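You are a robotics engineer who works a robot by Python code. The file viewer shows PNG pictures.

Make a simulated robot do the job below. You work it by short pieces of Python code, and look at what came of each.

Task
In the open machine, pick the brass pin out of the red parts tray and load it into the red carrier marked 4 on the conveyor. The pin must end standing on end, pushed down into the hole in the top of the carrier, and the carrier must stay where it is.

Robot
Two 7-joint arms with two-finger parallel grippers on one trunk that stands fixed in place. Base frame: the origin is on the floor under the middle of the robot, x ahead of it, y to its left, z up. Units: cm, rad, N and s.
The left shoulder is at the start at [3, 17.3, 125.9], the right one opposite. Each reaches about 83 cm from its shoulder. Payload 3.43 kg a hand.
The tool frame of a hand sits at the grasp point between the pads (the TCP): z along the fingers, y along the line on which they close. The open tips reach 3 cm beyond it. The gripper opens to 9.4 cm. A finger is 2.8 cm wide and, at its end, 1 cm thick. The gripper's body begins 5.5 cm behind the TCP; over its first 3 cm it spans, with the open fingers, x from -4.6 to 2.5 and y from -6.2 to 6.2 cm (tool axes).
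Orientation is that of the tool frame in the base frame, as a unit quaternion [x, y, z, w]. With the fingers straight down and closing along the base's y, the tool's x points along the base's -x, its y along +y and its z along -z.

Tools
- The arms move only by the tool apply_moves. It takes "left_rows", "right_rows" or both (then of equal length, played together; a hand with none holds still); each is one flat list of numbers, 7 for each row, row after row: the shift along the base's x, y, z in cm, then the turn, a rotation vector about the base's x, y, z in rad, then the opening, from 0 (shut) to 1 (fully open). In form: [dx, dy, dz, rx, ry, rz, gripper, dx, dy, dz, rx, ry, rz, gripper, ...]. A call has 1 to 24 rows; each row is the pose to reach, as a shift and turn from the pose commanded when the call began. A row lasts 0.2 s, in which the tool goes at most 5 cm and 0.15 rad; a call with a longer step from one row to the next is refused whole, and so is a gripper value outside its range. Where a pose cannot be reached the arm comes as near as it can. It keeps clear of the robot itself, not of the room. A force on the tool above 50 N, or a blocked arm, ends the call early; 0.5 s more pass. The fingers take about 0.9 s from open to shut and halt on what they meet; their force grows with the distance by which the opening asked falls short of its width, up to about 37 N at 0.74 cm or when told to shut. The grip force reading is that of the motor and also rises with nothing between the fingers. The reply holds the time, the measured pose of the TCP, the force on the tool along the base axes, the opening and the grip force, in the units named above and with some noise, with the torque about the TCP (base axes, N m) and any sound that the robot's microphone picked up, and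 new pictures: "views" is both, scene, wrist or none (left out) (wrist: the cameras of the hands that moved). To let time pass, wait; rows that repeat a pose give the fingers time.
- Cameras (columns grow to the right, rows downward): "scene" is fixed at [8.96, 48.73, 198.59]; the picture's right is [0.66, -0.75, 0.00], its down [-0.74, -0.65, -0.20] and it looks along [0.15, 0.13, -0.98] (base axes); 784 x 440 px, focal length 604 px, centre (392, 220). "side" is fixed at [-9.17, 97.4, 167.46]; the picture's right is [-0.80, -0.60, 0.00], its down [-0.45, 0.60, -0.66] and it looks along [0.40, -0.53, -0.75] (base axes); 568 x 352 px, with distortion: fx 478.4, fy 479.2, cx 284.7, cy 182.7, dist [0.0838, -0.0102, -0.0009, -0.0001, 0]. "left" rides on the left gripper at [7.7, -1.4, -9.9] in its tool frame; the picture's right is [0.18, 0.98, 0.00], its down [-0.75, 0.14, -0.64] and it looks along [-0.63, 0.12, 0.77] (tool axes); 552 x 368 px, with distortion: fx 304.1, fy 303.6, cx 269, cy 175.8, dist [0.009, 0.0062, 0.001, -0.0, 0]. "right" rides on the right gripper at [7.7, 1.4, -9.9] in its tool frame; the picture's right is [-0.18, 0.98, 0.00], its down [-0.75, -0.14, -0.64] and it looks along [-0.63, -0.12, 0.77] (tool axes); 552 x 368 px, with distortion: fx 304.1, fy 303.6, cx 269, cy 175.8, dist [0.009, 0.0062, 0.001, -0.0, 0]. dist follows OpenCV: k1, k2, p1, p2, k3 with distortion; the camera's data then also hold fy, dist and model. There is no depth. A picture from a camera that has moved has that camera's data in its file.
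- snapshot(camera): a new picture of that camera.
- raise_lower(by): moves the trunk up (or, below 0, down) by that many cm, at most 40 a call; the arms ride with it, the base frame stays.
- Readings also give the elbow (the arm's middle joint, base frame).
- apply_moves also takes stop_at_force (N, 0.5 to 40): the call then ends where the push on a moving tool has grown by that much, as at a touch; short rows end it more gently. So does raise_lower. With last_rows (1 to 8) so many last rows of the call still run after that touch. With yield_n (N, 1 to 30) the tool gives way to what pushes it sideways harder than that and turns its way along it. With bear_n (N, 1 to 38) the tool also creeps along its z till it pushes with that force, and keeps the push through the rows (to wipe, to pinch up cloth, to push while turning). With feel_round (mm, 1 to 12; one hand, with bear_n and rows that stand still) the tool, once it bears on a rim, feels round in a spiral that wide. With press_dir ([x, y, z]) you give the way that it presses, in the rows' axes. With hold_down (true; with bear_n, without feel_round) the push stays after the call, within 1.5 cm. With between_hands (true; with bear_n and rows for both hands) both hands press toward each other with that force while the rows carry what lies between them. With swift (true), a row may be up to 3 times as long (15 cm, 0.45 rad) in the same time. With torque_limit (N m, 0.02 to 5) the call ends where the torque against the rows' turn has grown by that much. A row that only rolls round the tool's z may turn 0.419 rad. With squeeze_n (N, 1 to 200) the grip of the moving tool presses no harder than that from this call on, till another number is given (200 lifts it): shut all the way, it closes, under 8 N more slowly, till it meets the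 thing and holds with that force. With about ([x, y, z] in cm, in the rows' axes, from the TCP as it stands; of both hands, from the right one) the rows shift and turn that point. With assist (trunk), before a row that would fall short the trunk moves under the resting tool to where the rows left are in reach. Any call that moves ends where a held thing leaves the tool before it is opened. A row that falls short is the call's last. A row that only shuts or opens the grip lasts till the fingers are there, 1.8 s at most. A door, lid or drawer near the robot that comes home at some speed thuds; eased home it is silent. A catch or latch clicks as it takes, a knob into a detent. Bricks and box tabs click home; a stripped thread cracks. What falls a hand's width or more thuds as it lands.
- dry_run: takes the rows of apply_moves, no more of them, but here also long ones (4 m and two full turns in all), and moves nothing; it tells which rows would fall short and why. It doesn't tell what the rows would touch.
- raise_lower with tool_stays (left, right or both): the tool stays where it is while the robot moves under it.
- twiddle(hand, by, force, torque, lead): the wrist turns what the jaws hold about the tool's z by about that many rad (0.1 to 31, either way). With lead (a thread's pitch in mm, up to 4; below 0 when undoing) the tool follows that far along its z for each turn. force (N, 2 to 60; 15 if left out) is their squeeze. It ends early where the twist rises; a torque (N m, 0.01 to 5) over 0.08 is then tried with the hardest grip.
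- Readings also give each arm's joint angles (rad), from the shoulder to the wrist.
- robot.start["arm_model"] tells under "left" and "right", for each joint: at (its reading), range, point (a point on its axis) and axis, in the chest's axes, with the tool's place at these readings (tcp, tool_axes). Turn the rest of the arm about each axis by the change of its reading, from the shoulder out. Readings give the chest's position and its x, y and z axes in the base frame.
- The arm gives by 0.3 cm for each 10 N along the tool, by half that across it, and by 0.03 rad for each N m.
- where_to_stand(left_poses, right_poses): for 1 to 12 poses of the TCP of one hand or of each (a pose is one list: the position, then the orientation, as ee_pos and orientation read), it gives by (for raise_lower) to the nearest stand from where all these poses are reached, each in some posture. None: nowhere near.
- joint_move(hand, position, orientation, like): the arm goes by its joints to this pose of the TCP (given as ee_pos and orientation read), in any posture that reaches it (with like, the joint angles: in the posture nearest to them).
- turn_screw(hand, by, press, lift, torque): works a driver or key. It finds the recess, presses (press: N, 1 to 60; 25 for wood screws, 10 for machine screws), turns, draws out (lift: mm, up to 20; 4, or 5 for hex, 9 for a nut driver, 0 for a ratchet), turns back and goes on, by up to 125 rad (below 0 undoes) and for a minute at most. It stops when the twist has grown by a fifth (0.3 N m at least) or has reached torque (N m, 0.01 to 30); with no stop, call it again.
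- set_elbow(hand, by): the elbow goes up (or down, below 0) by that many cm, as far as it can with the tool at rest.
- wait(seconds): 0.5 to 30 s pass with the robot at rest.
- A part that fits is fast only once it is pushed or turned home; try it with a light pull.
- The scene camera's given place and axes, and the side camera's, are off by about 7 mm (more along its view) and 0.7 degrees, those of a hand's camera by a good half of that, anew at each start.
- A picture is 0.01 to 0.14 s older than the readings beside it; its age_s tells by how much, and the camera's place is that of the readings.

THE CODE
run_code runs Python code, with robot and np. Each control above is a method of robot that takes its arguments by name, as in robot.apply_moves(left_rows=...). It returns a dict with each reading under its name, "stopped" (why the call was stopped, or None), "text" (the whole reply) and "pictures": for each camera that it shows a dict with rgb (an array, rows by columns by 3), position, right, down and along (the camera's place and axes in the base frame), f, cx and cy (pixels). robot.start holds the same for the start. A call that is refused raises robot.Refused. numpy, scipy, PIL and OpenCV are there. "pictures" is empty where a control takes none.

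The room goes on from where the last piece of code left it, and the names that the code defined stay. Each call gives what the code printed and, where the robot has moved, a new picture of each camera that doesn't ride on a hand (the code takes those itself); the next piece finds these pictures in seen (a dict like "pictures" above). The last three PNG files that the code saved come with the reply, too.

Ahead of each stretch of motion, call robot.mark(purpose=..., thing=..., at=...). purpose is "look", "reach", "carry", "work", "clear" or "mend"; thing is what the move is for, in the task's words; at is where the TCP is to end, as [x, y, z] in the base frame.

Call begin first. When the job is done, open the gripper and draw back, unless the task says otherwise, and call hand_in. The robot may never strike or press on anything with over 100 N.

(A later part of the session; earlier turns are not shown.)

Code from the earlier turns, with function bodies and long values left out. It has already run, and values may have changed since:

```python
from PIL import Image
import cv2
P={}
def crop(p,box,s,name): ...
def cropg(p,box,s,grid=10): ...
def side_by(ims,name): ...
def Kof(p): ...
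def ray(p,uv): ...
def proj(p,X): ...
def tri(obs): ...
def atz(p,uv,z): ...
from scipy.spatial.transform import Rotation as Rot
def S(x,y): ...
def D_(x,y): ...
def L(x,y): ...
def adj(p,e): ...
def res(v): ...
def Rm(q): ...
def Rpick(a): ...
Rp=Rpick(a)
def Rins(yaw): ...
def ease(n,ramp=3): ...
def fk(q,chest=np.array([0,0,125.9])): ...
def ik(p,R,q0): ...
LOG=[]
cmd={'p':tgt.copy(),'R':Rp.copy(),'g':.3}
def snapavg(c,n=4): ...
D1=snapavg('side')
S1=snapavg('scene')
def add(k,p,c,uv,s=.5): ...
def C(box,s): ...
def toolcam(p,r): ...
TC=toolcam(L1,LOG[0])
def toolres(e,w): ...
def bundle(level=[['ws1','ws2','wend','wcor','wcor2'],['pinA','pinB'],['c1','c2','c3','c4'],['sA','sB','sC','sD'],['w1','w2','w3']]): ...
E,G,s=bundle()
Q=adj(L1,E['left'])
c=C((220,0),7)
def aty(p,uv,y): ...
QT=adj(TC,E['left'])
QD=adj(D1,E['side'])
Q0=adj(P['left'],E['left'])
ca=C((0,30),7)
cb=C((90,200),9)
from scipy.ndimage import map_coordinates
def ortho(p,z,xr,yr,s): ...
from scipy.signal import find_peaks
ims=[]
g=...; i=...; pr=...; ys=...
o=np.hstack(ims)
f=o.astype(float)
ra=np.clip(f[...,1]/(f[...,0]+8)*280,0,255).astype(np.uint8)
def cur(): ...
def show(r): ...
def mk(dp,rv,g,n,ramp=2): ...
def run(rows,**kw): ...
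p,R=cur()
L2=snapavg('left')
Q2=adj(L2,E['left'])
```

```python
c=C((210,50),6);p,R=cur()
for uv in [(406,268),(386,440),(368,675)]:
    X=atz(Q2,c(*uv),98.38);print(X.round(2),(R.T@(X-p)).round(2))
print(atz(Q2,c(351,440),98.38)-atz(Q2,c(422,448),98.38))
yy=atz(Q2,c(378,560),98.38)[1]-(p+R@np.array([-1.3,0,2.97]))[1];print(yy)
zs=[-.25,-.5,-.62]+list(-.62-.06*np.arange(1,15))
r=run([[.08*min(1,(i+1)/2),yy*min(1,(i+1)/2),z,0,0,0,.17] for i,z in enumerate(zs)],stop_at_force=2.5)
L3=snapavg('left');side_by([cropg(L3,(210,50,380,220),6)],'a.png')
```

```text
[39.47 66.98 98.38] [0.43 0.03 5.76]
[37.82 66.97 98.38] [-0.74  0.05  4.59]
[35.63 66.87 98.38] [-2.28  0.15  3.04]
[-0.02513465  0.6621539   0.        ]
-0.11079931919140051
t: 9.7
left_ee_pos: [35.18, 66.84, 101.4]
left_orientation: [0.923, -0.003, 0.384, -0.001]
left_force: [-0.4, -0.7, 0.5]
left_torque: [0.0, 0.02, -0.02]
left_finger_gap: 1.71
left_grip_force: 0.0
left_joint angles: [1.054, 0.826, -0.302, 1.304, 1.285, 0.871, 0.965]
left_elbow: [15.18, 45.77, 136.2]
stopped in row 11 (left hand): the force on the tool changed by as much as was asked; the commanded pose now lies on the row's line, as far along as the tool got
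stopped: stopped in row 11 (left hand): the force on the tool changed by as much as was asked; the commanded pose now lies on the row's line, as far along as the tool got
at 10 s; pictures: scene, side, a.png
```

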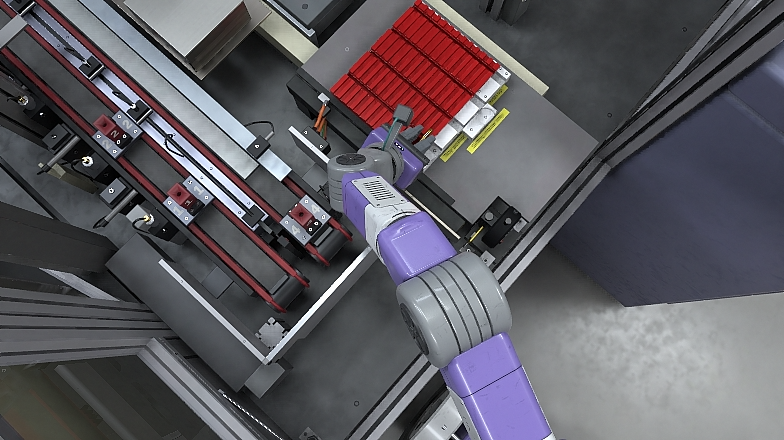

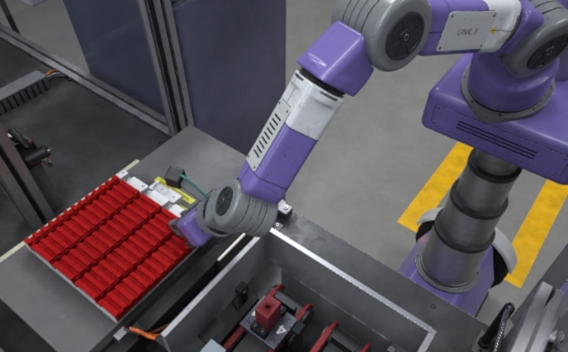

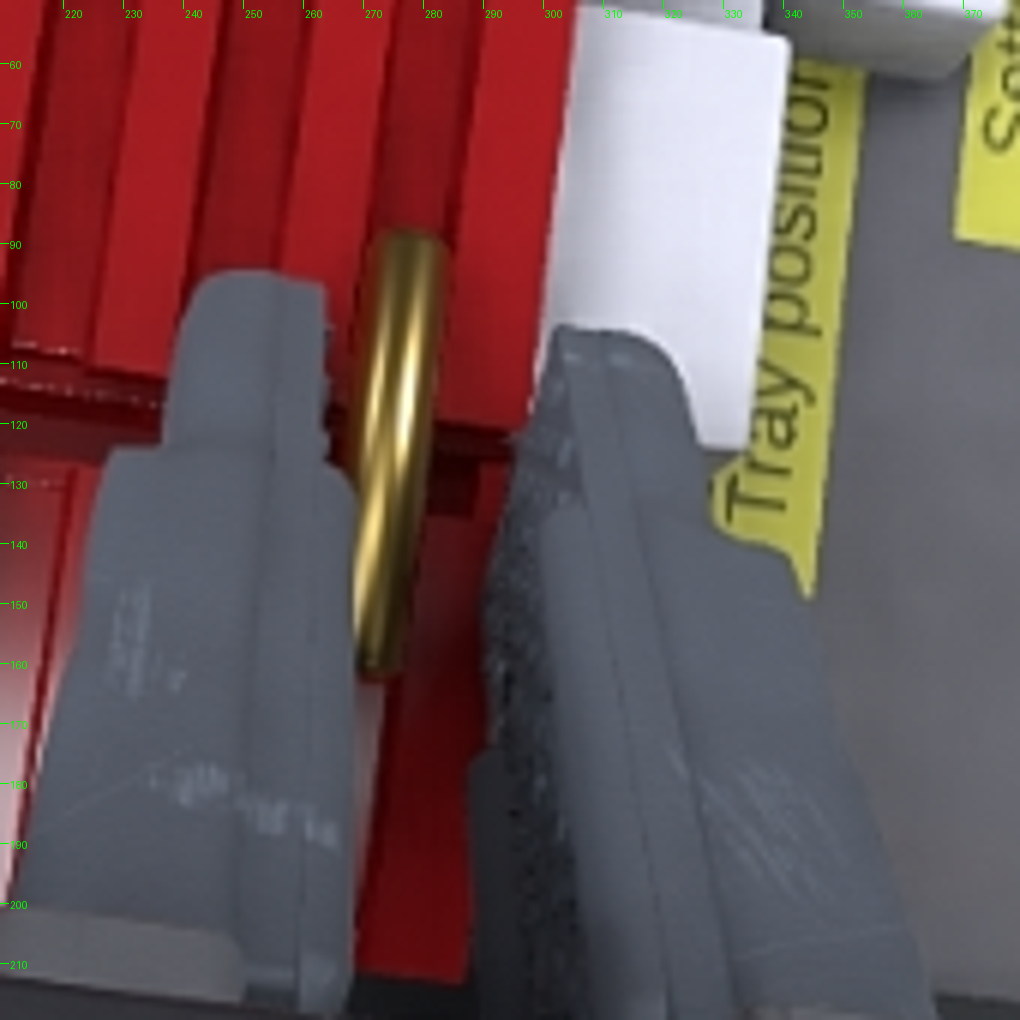

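```python
Q3=adj(L3,E['left']);p,R=cur()
ys_=[]
for uv in [(413,245),(395,430)]:
    X=atz(Q3,c(*uv),98.38);print(X.round(2),(R.T@(X-p)).round(2));ys_.append((R.T@(X-p))[1])
dy=float(np.clip(-np.mean(ys_),-.12,.12))
r=run([[0,dy,-.1,0,0,0,.17],[0,dy,-.1,0,0,0,0],[0,dy,-.1,0,0,0,0],[0,dy,-.1,0,0,0,0]],squeeze_n=18)
L4=snapavg('left');side_by([cropg(L4,(210,50,380,220),6)],'a.png')
```

```text
[39.59 66.9  98.38] [ 0.97 -0.07  5.26]
[37.9  66.86 98.38] [-0.22 -0.02  4.06]
t: 11.2
left_ee_pos: [35.2, 66.88, 101.34]
left_orientation: [0.922, -0.004, 0.387, 0.0]
left_force: [-0.4, -0.2, 2.5]
left_mean force: [0.09, -0.17, 2.68]
left_torque: [0.0, -0.06, 0.0]
left_finger_gap: 0.68
left_grip_force: 22.7
left_joint angles: [1.059, 0.829, -0.3, 1.3, 1.286, 0.876, 0.962]
left_elbow: [14.69, 46.01, 135.91]
stopped: None
at 11 s; pictures: scene, side, a.png
```

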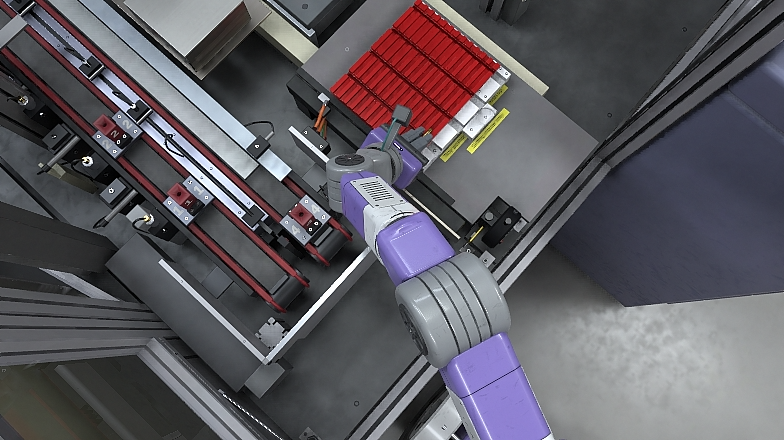

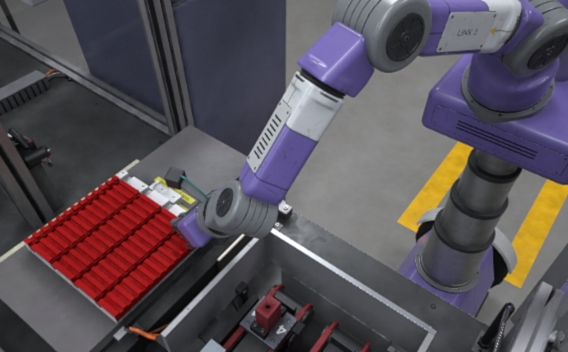

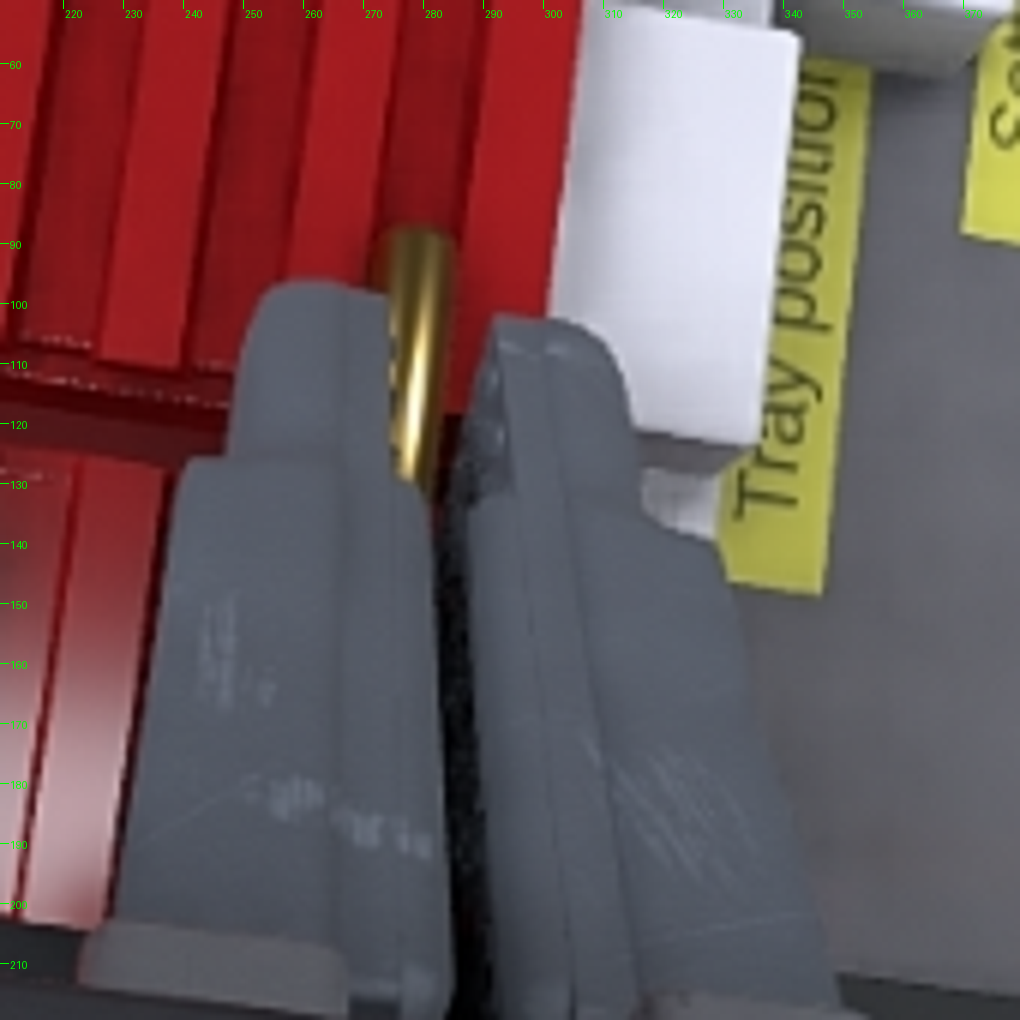

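```python
pg,Rg=cur();Q4=adj(L4,E['left'])
robot.mark(purpose="carry",thing="brass pin",at=[14.5,69.5,106.8])
r=run(mk([0,0,3.0],[0,0,0],0,4))
L5=snapavg('left');side_by([cropg(L4,(250,70,320,150),8),cropg(L5,(250,70,320,150),8)],'a.png')
D5=snapavg('side');S5=snapavg('scene')
side_by([cropg(D5,(145,180,215,255),8),cropg(S5,(390,100,460,175),8)],'b.png')
```

```text
t: 12.4
left_ee_pos: [35.15, 66.98, 104.29]
left_orientation: [0.922, -0.004, 0.387, 0.0]
left_force: [0.9, -0.2, -0.5]
left_torque: [0.02, 0.02, 0.01]
left_finger_gap: 0.68
left_grip_force: 22.7
left_joint angles: [1.037, 0.761, -0.318, 1.33, 1.251, 0.89, 1.011]
left_elbow: [14.48, 44.95, 138.18]
stopped: None
at 12 s; pictures: scene, side, a.png, b.png
```

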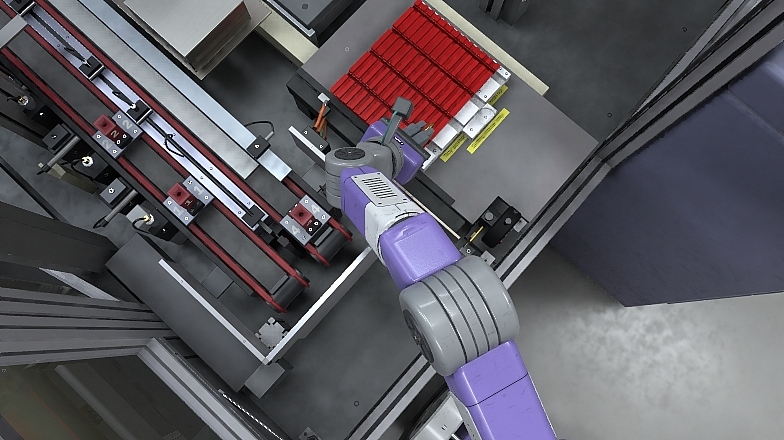

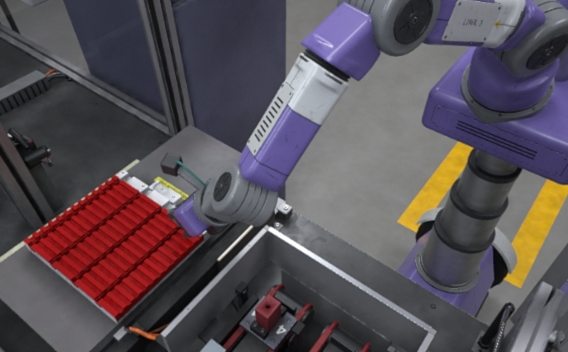

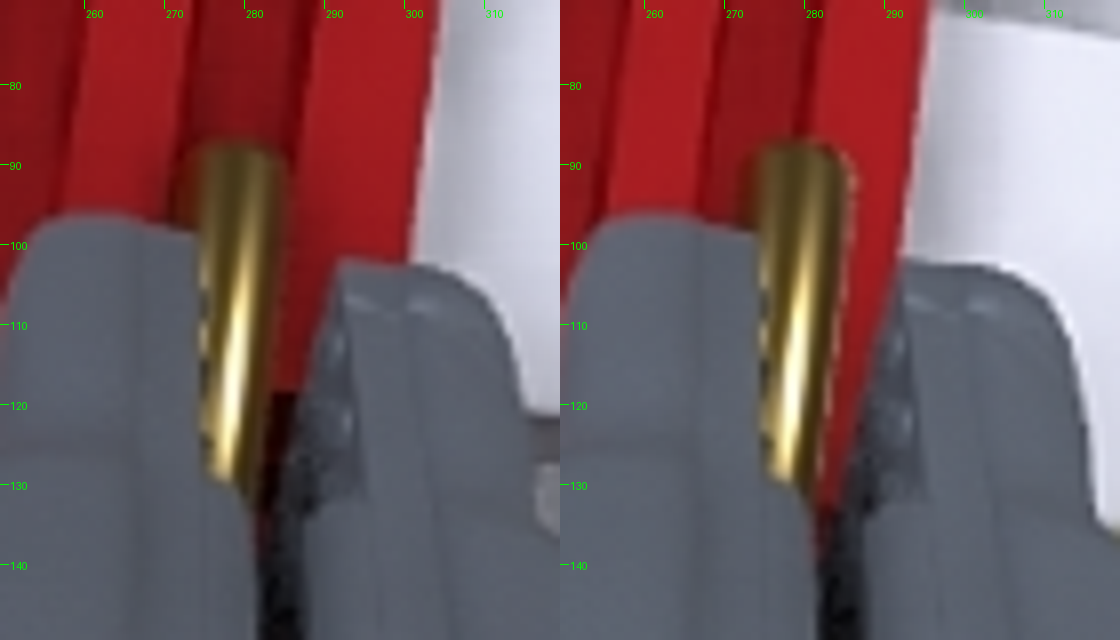

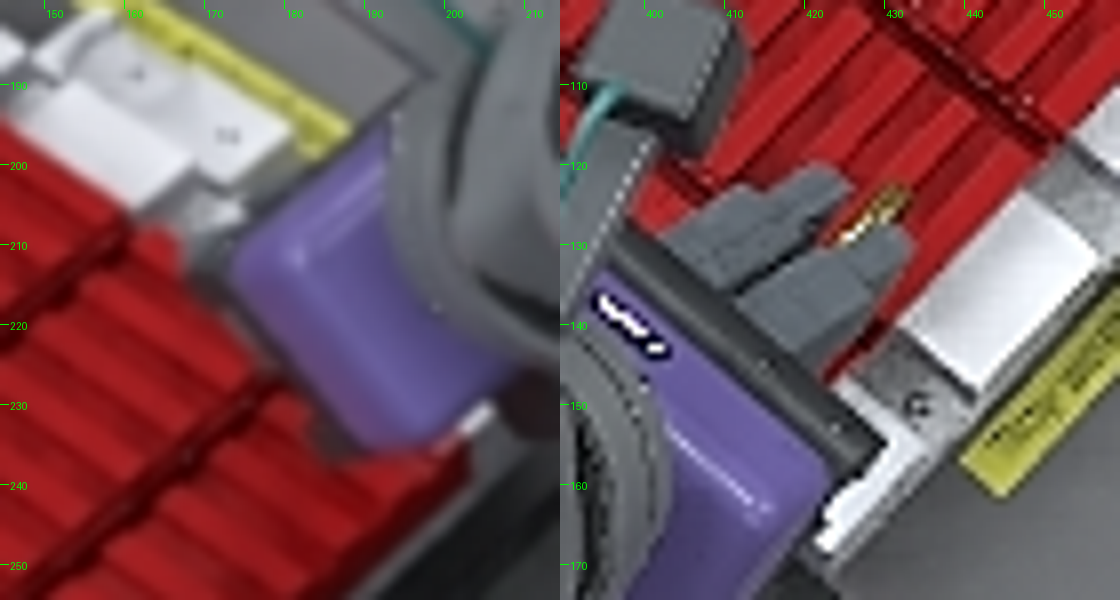

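```python
tipT=Rg.T@(atz(Q4,(279,89),98.4)-pg);dT=Rg.T@np.array([1.,0,0]);print(tipT,dT)
tipT[1]=0;dT[1]=0;dT/=np.linalg.norm(dT)
def Rup(yaw):
    R=Rins(yaw);d=R@dT;v=np.cross(d,[0,0,-1]);return Rot.from_rotvec(v).as_matrix()@R
Ri=Rup(-12);hole=np.array([13.15,72.09,104.2])
p,R=cur();pt=hole+[0,0,3.5]-Ri@tipT;rv=Rot.from_matrix(Ri@R.T).as_rotvec();print(pt,rv)
rows=[]
for t in ease(15,3):
    dp=(pt-p)*t+np.array([0,0,3.5*np.sin(np.pi*t)])
    rows.append(np.r_[dp,rv*t,0]);Rt=Rot.from_rotvec(rv*t).as_matrix()@R
    print((p+dp+Rt@tipT).round(1),(p+dp+Rt@[-4.6,0,-5.5]).round(1),(p+dp+Rt@[9,-1.4,-9.9]).round(1))
rows=np.array(rows)
print(robot.dry_run(left_rows=np.r_[rows.ravel(),rows[-1]+[0,0,-5.3,0,0,0,0]].tolist())['text'])
```

```text
[ 0.95385136 -0.29075314  5.17071224] [ 0.70039075 -0.00737697  0.7137215 ]
[ 16.02655156  71.47857009 112.05863534] [ 0.16776038  1.56392723 -0.15622238]
[ 38.9  67.1 101.7] [ 27.5  67.2 105.6] [ 34.4  68.4 118.2]
[ 37.7  67.3 102.3] [ 26.7  67.4 107.1] [ 34.6  68.5 119.1]
[ 35.7  67.6 103.2] [ 25.4  67.9 109.4] [ 34.7  68.7 120.3]
[ 33.8  68.  104.1] [ 24.3  68.2 111.5] [ 34.8  68.8 121.2]
[ 31.8  68.4 104.9] [ 23.2  68.6 113.4] [ 34.8  68.9 121.8]
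[ 29.7  68.8 105.7] [ 22.2  69.  115.1] [ 34.8  69.1 122. ]
[ 27.7  69.1 106.3] [ 21.4  69.3 116.5] [ 34.7  69.2 121.9]
[ 25.6  69.5 106.7] [ 20.5  69.7 117.7] [ 34.4  69.3 121.4]
[ 23.5  70.  107.1] [ 19.8  70.  118.5] [ 34.   69.4 120.6]
[ 21.4  70.4 107.3] [ 19.1  70.3 119.1] [ 33.4  69.5 119.5]
[ 19.3  70.8 107.5] [ 18.4  70.6 119.5] [ 32.7  69.6 118.1]
[ 17.2  71.2 107.6] [ 17.8  70.8 119.6] [ 31.8  69.8 116.4]
[ 15.2  71.7 107.6] [ 17.2  71.1 119.5] [ 30.7  69.9 114.7]
[ 13.8  71.9 107.7] [ 16.8  71.3 119.3] [ 29.8  70.  113.4]
[ 13.2  72.1 107.7] [ 16.6  71.4 119.2] [ 29.4  70.1 112.8]
every row is in reach
at 12 s; pictures: scene, side
```

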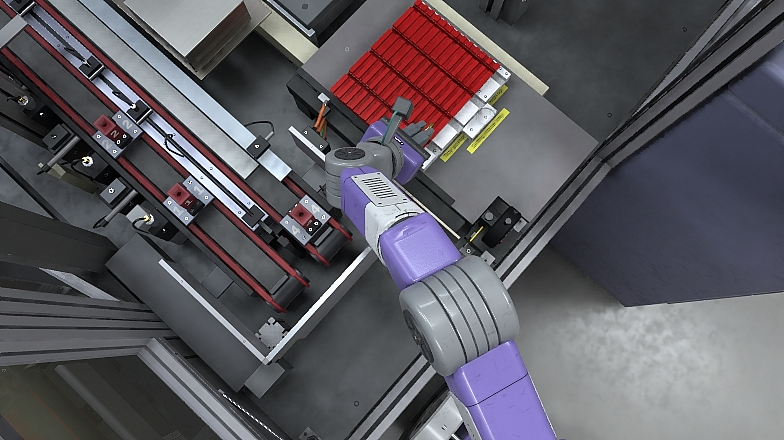

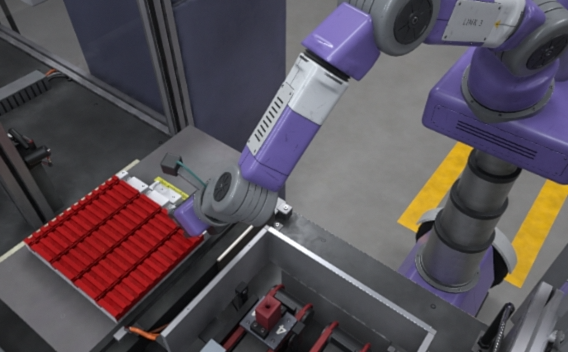

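```python
robot.mark(purpose="carry",thing="brass pin into the red carrier marked 4",at=[16.0,71.5,107.0])
r=run(rows)
L6=snapavg('left');D6=snapavg('side');S6=snapavg('scene')
crop(L6,(0,0,552,368),2,'a.png')
side_by([cropg(D6,(225,250,305,345),8),cropg(S6,(270,175,340,255),8)],'b.png')
side_by([cropg(L6,(220,0,340,150),7)],'c.png')
Q6=adj(L6,E['left']);print(proj(Q6,np.array([G[k] for k in['hole','c1','c2','c3','c4']])),toolcam(L6,LOG[-1])['position'])
```

```text
t: 15.7
left_ee_pos: [15.92, 71.52, 111.93]
left_orientation: [0.92, -0.093, -0.379, -0.042]
left_force: [-0.5, 0.2, -0.1]
left_torque: [0.04, 0.01, 0.01]
left_finger_gap: 0.68
left_grip_force: 23.0
left_joint angles: [0.599, 1.012, -1.152, 0.993, 0.019, 1.257, 1.761]
left_elbow: [24.56, 40.04, 134.21]
stopped: None
[[289.49317932  19.06956969]
 [258.97074634   6.91904526]
 [319.12019988  11.53035736]
 [316.12405188  37.33809788]
 [263.8767127   32.87525665]] [  7.68935077  -1.42025702 -10.29182951]
at 16 s; pictures: scene, side, a.png, b.png, c.png
```

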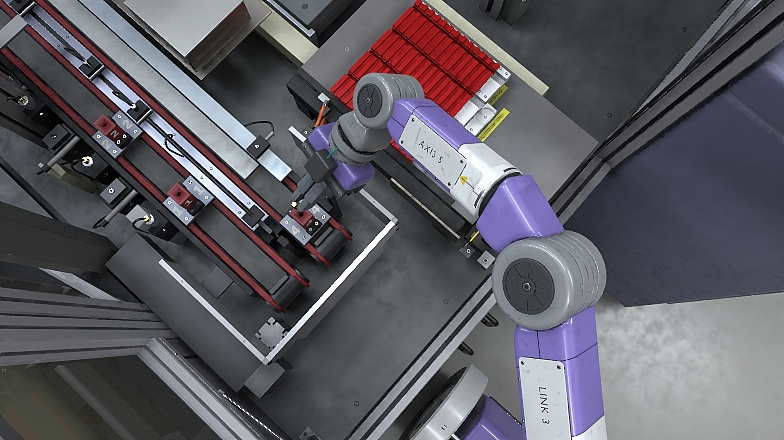

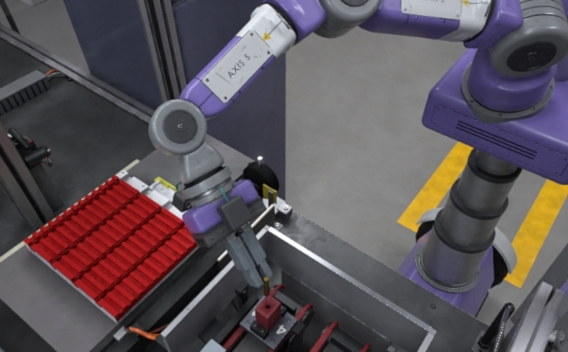

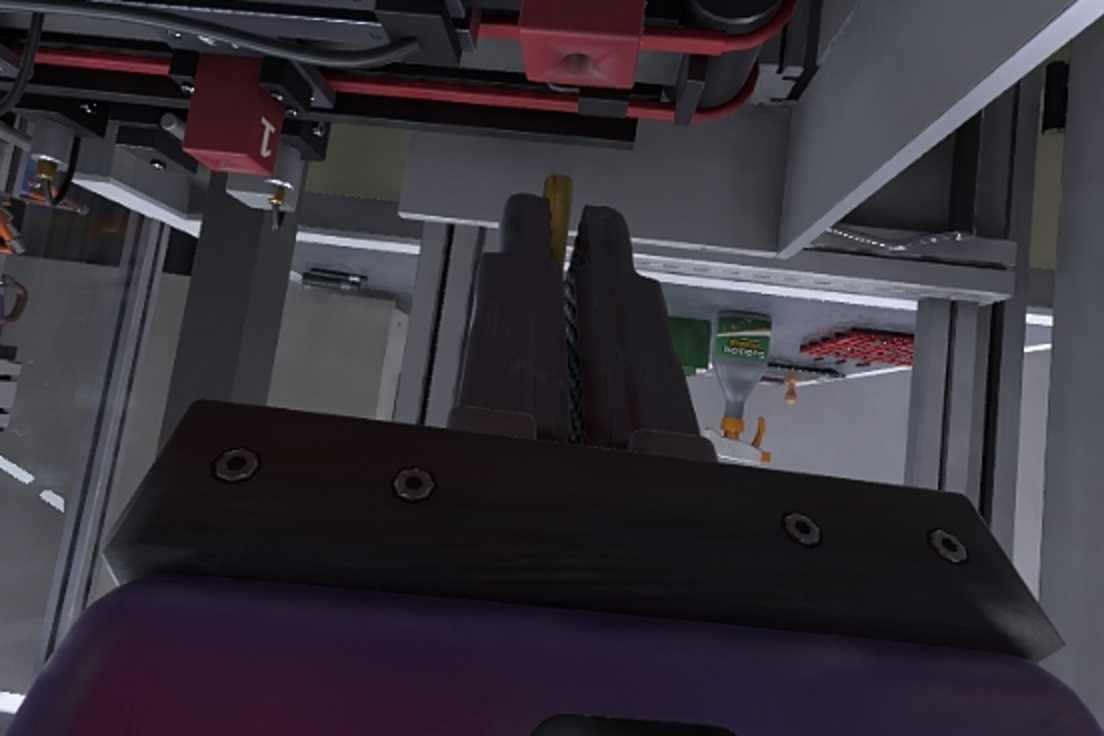

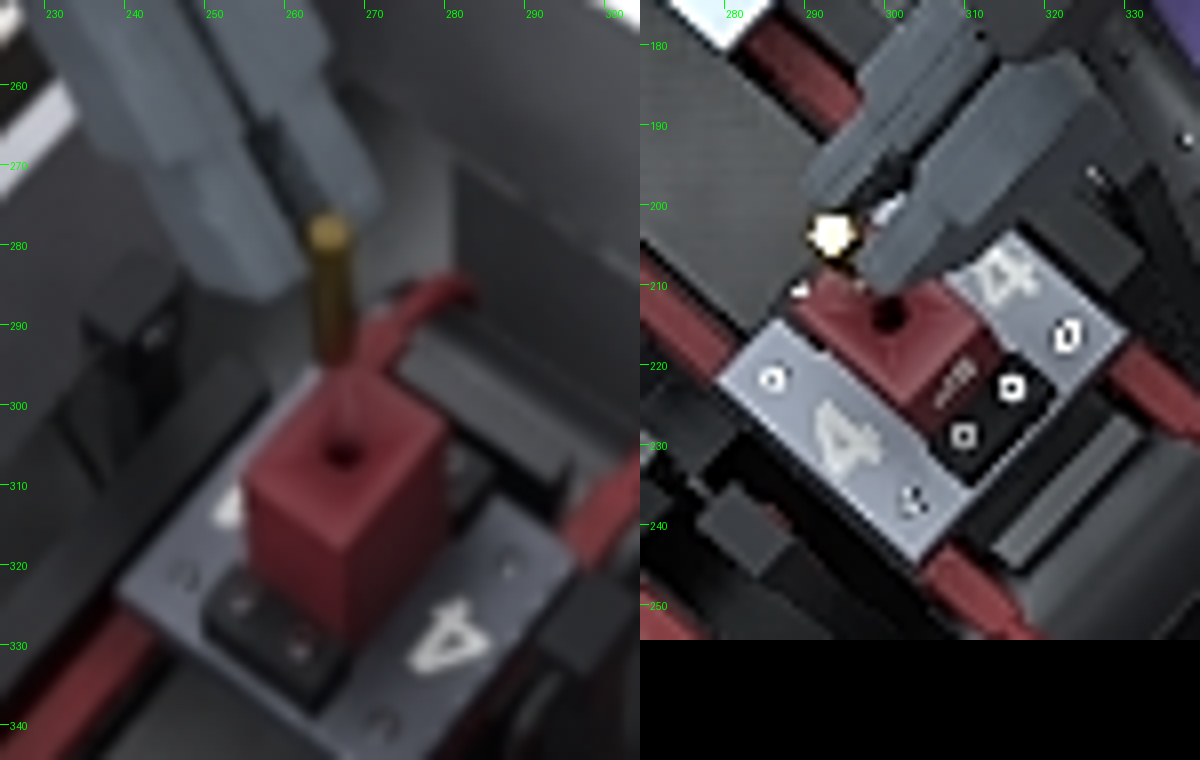

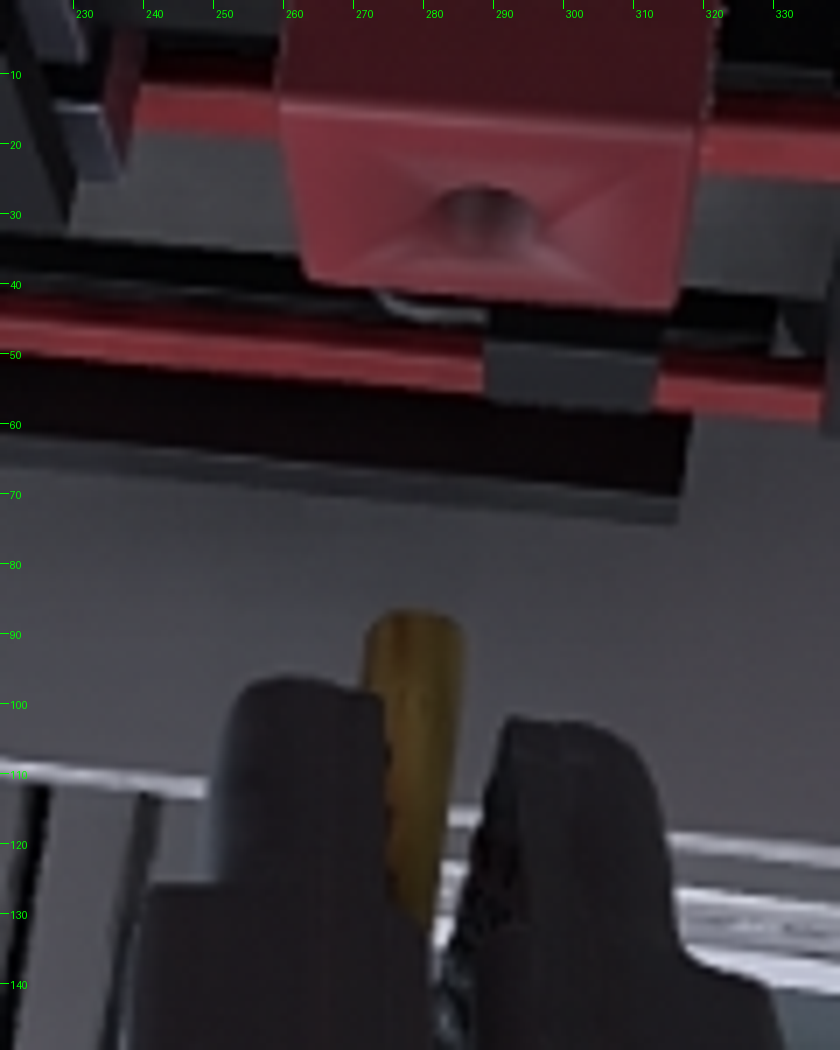

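```python
D6=snapavg('side',8);S6=snapavg('scene',8)
def bright(p,g=1.6):
    q=dict(p);q['rgb']=(255*(p['rgb']/255.)**(1/g)).astype(np.uint8);return q
side_by([cropg(bright(D6),(250,270,285,322),18,5),cropg(S6,(283,192,318,232),18,5)],'a.png')
side_by([cropg(bright(D5),(250,288,285,322),18,5),cropg(bright(S5),(283,196,318,230),18,5)],'b.png')
```

```text
at 16 s; pictures: a.png, b.png
```

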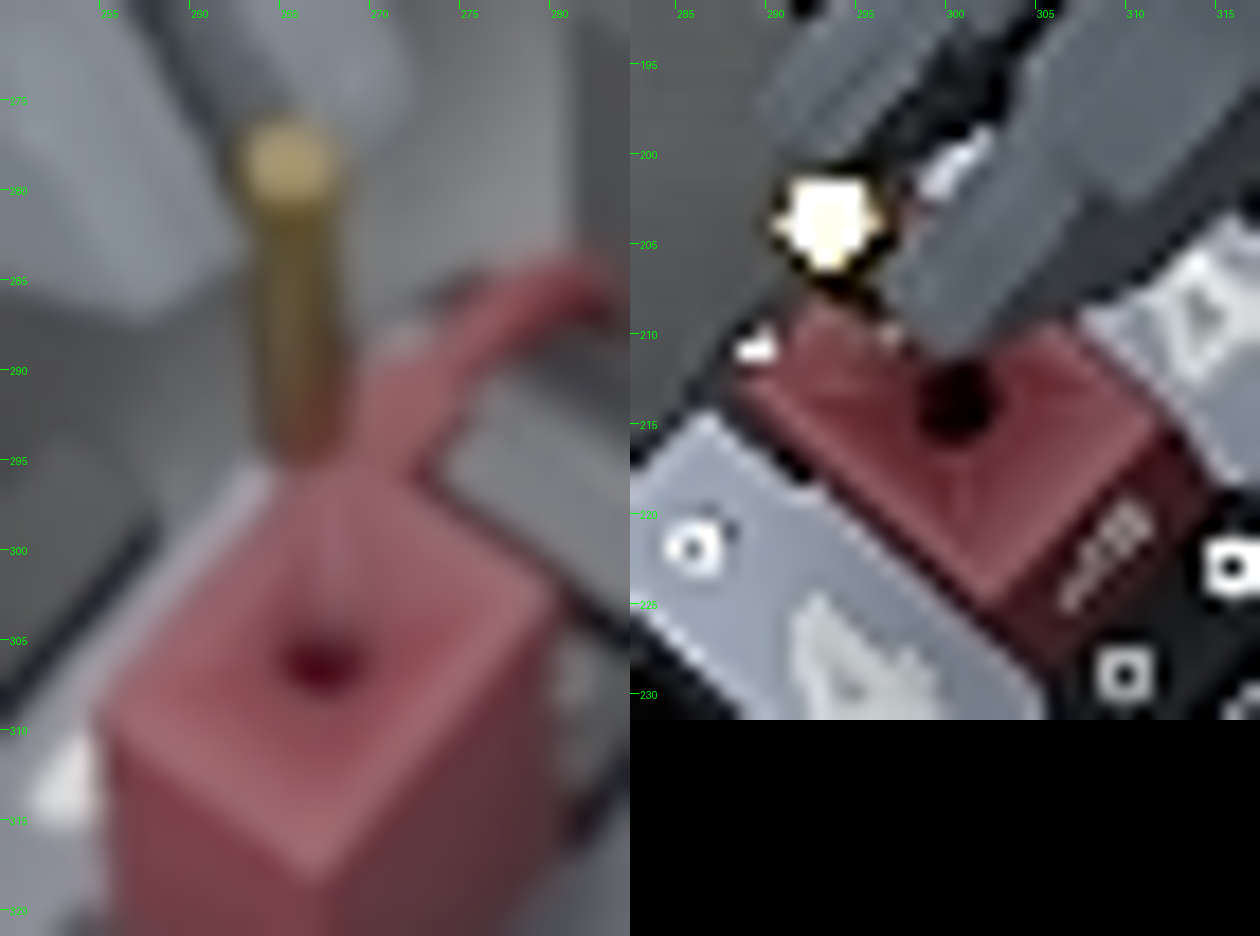

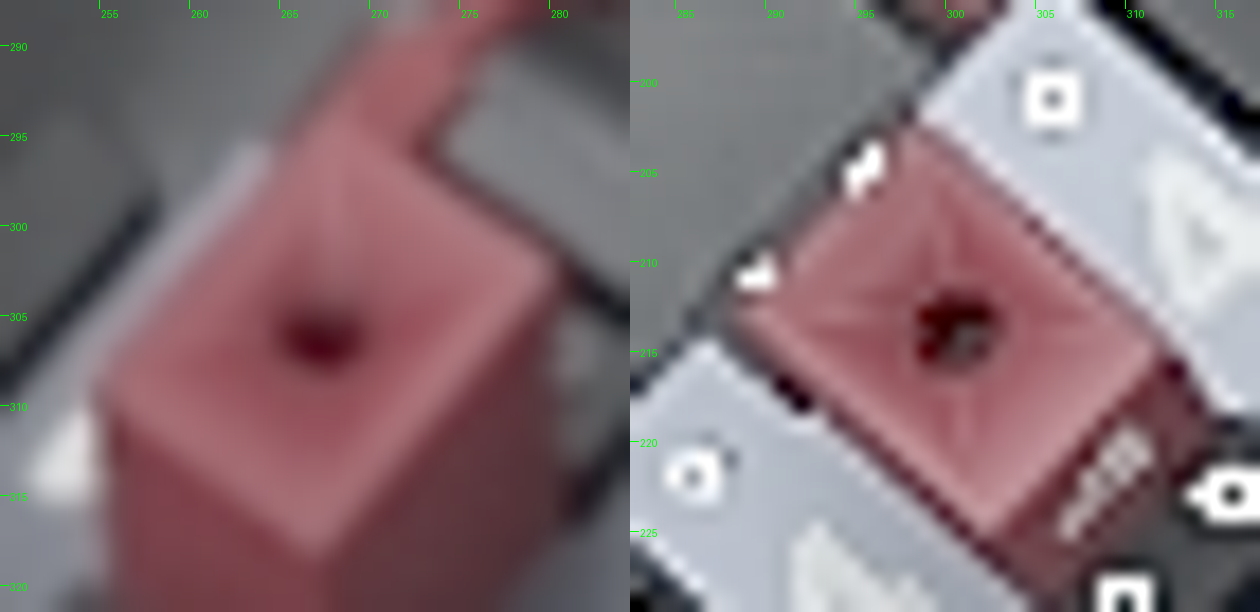

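```python
cd=C((250,270),18);cs=lambda x,y:C((283,192),18)(x-630,y)
QD=adj(D6,E['side']);QS=adj(S6,E['scene'])
top=tri([(QD,cd(288,163)),(QS,cs(828,216))]);h=tri([(QD,(267.25,305.7)),(QS,(300.4,213.7))])
print('top',top,'hole',h)
print('bottom side',atz(QD,cd(300,432),top[0][2]-4.0),'top side',atz(QD,cd(288,163),top[0][2]))
p,R=cur()
print('pred tip',p+R@tipT,'pred top',p+R@(tipT-4*dT),'dir',R@dT)
def fromtool(p,R,rgb=None):
    q=dict(QT);q['position']=p+R@QT['position']
    for k in['right','down','along']:q[k]=R@QT[k]
    if rgb is not None:q['rgb']=rgb
    return q
W=fromtool(p,R,L6['rgb'])
uvs=[(288.6,30),(259,13.6),(320,18),(316.3,43.5),(262.8,38.9)]
for k,uv in zip(['hole','c1','c2','c3','c4'],uvs):print(k,G[k].round(2),atz(W,uv,104.2).round(2),atz(Q6,uv,104.2).round(2))
for uv in[(278.5,89),(278.3,96)]:
    o,d=ray(W,uv);print('pin',(o+d*(top[0][0]-o[0])/d[0]).round(2))
o,d=ray(W,uvs[0]);print('hole',(o+d*(h[0][0]-o[0])/d[0]).round(2))
```

```text
top (array([ 13.28,  72.08, 111.58]), [0.02, 0.02]) hole (array([ 13.19,  72.1 , 104.15]), [0.01, 0.01])
bottom side [ 13.27614213  72.09270786 107.58      ] top side [ 13.25893173  72.07496872 111.58      ]
pred tip [ 13.01962285  72.15095414 107.58997618] pred top [ 13.0386608   72.11930263 111.58980565] dir [-0.00475949  0.00791288 -0.99995737]
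hole [ 13.21  72.1  104.01] [ 13.    72.15 104.2 ] [ 12.49  72.13 104.2 ]
c1 [ 14.3   73.62 104.2 ] [ 14.22  73.64 104.2 ] [ 13.76  73.68 104.2 ]
c2 [ 14.29  70.58 104.2 ] [ 14.24  70.56 104.2 ] [ 13.78  70.49 104.2 ]
c3 [ 11.99  70.55 104.2 ] [ 11.9   70.57 104.2 ] [ 11.33  70.49 104.2 ]
c4 [ 12.    73.59 104.2 ] [ 11.9   73.68 104.2 ] [ 11.35  73.72 104.2 ]
pin [ 13.28  72.23 107.66]
pin [ 13.28  72.19 108.03]
hole [ 13.19  72.13 104.31]
at 16 s; pictures: none, as the robot has not moved
```

```python
r=run(mk([-.06,-.04,-3.0],[0,0,0],0,5))
L7=snapavg('left');D7=snapavg('side',8);S7=snapavg('scene',8)
side_by([cropg(bright(D7),(250,280,285,322),18,5),cropg(S7,(283,192,318,232),18,5)],'a.png')
side_by([cropg(bright(L7),(240,55,320,135),12,5)],'b.png')
```

```text
t: 17.1
left_ee_pos: [15.97, 71.41, 109.21]
left_orientation: [0.92, -0.093, -0.378, -0.041]
left_force: [0.6, 0.0, 0.1]
left_torque: [0.0, -0.05, 0.0]
left_finger_gap: 0.68
left_grip_force: 22.3
left_joint angles: [0.616, 1.058, -1.131, 0.995, 0.035, 1.22, 1.789]
left_elbow: [24.96, 40.14, 132.56]
stopped: None
at 17 s; pictures: scene, side, a.png, b.png
```

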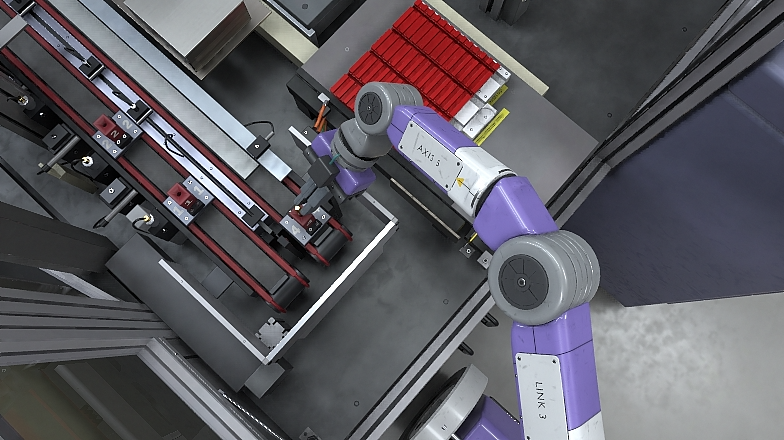

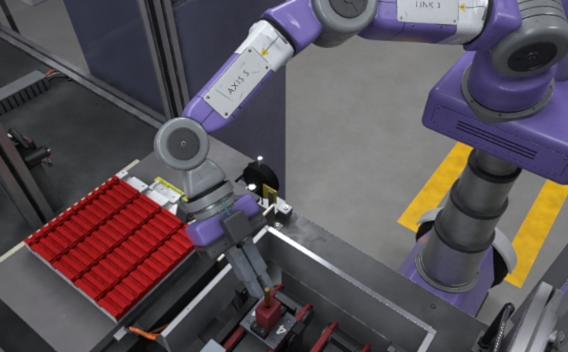

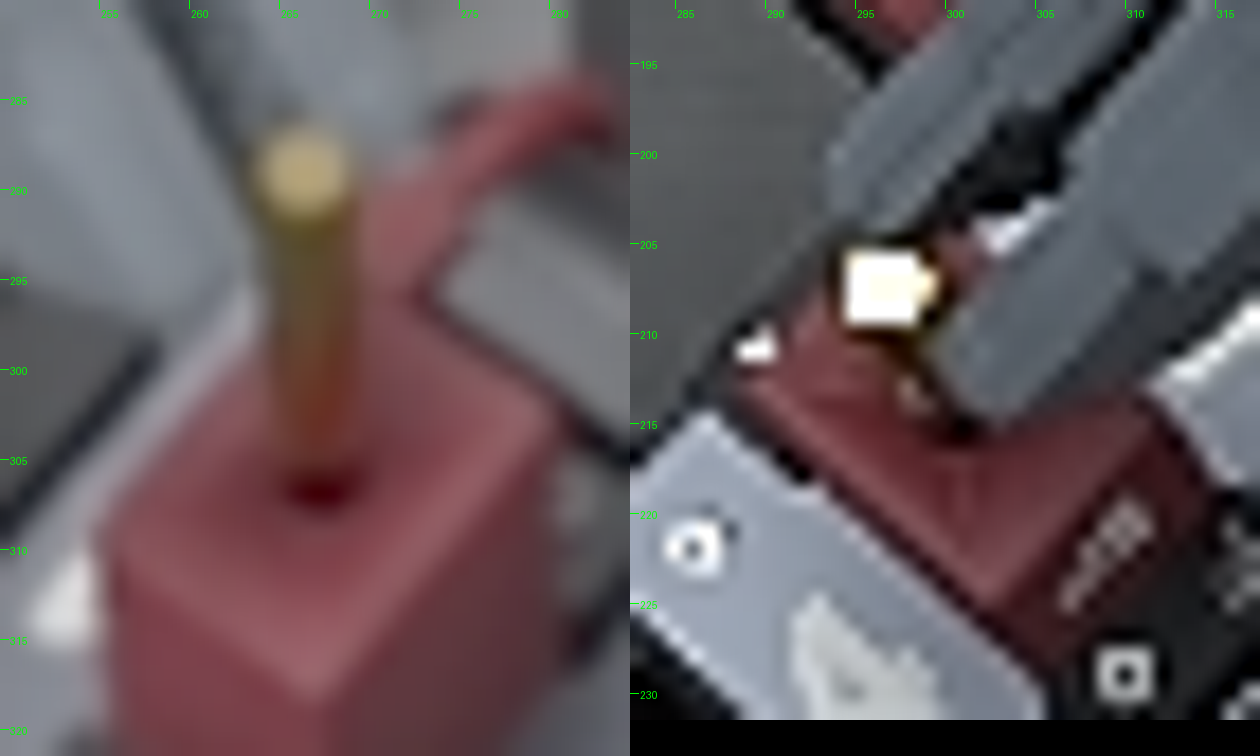

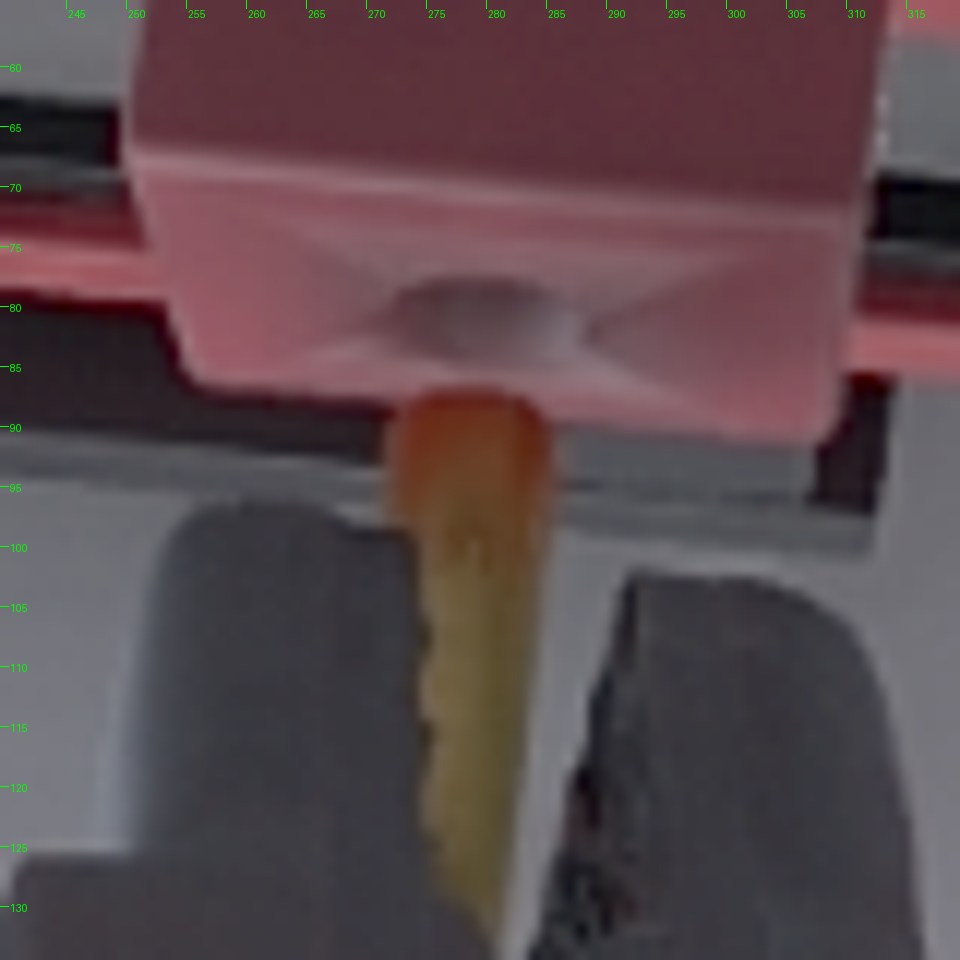

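```python
def cen(p,uv,rad,ch=1,frac=.5):
    im=p['rgb'][...,ch].astype(float);uv=np.array(uv,float)
    for _ in range(3):
        g=np.arange(-rad,rad+.01,.1);X,Y=np.meshgrid(g+uv[0],g+uv[1]);v=map_coordinates(im,[Y,X],order=1)
        m=np.hypot(X-uv[0],Y-uv[1])<rad;lo=np.percentile(v[m],15);w=np.clip(v-(lo+(v[m].max()-lo)*frac),0,None)*m
        uv=np.array([(w*X).sum(),(w*Y).sum()])/w.sum()
    return uv
for D,S_,a_,b_ in[(D6,S6,cd(288,163),cs(828,216)),(D7,S7,(266.2,289),cs(886,287))]:
    u1=cen(D,a_,3.3,0);u2=cen(S_,b_,3.5);print(u1,u2,tri([(QD,u1),(QS,u2)]))
p,R=cur();W=fromtool(p,R);c=C((240,55),12)
hx=13.19
for n,uv in[('pin',c(470,420)),('hole',c(482,320))]:
    o,d=ray(W,uv);print(n,(o+d*(hx-o[0])/d[0]).round(2))
print(p+R@tipT,R@dT)
```

```text
[265.7166392  278.46868552] [293.50936878 203.75838495] (array([ 13.25,  72.05, 111.59]), [0.01, 0.01])
[266.60919267 288.95487863] [296.67939027 207.49629407] (array([ 13.26,  72.03, 108.78]), [0.04, 0.04])
pin [ 13.19  72.11 104.9 ]
hole [ 13.19  72.12 104.44]
[ 13.0763844   72.0302029  104.86391733] [-0.00311024  0.00588436 -0.99997785]
at 17 s; pictures: none, as the robot has not moved
```

```python
zs=[-.15,-.3,-.4,-.48,-.56,-.64,-.72,-.8,-.9,-1.0,-1.12,-1.25,-1.4,-1.55,-1.7,-1.85,-1.95,-2.05]
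r=run([[-.05,.025,z,0,0,0,0] for z in zs],stop_at_force=3)
def looks():
    l=snapavg('left');d=snapavg('side',6);s_=snapavg('scene',6)
    side_by([cropg(bright(d),(240,275,300,340),11,5),cropg(s_,(275,188,335,248),11,5)],'a.png')
    side_by([cropg(bright(l),(230,55,330,155),9,5)],'b.png')
    return l,d,s_
L8,D8,S8=looks()
```

```text
t: 21.0
left_ee_pos: [16.01, 71.52, 107.22]
left_orientation: [0.92, -0.093, -0.378, -0.041]
left_force: [-0.1, 0.2, -1.0]
left_torque: [0.0, -0.01, 0.0]
left_finger_gap: 0.68
left_grip_force: 23.3
left_joint angles: [0.637, 1.094, -1.117, 0.983, 0.047, 1.201, 1.806]
left_elbow: [24.62, 40.96, 131.83]
stopped: None
at 21 s; pictures: scene, side, a.png, b.png
```

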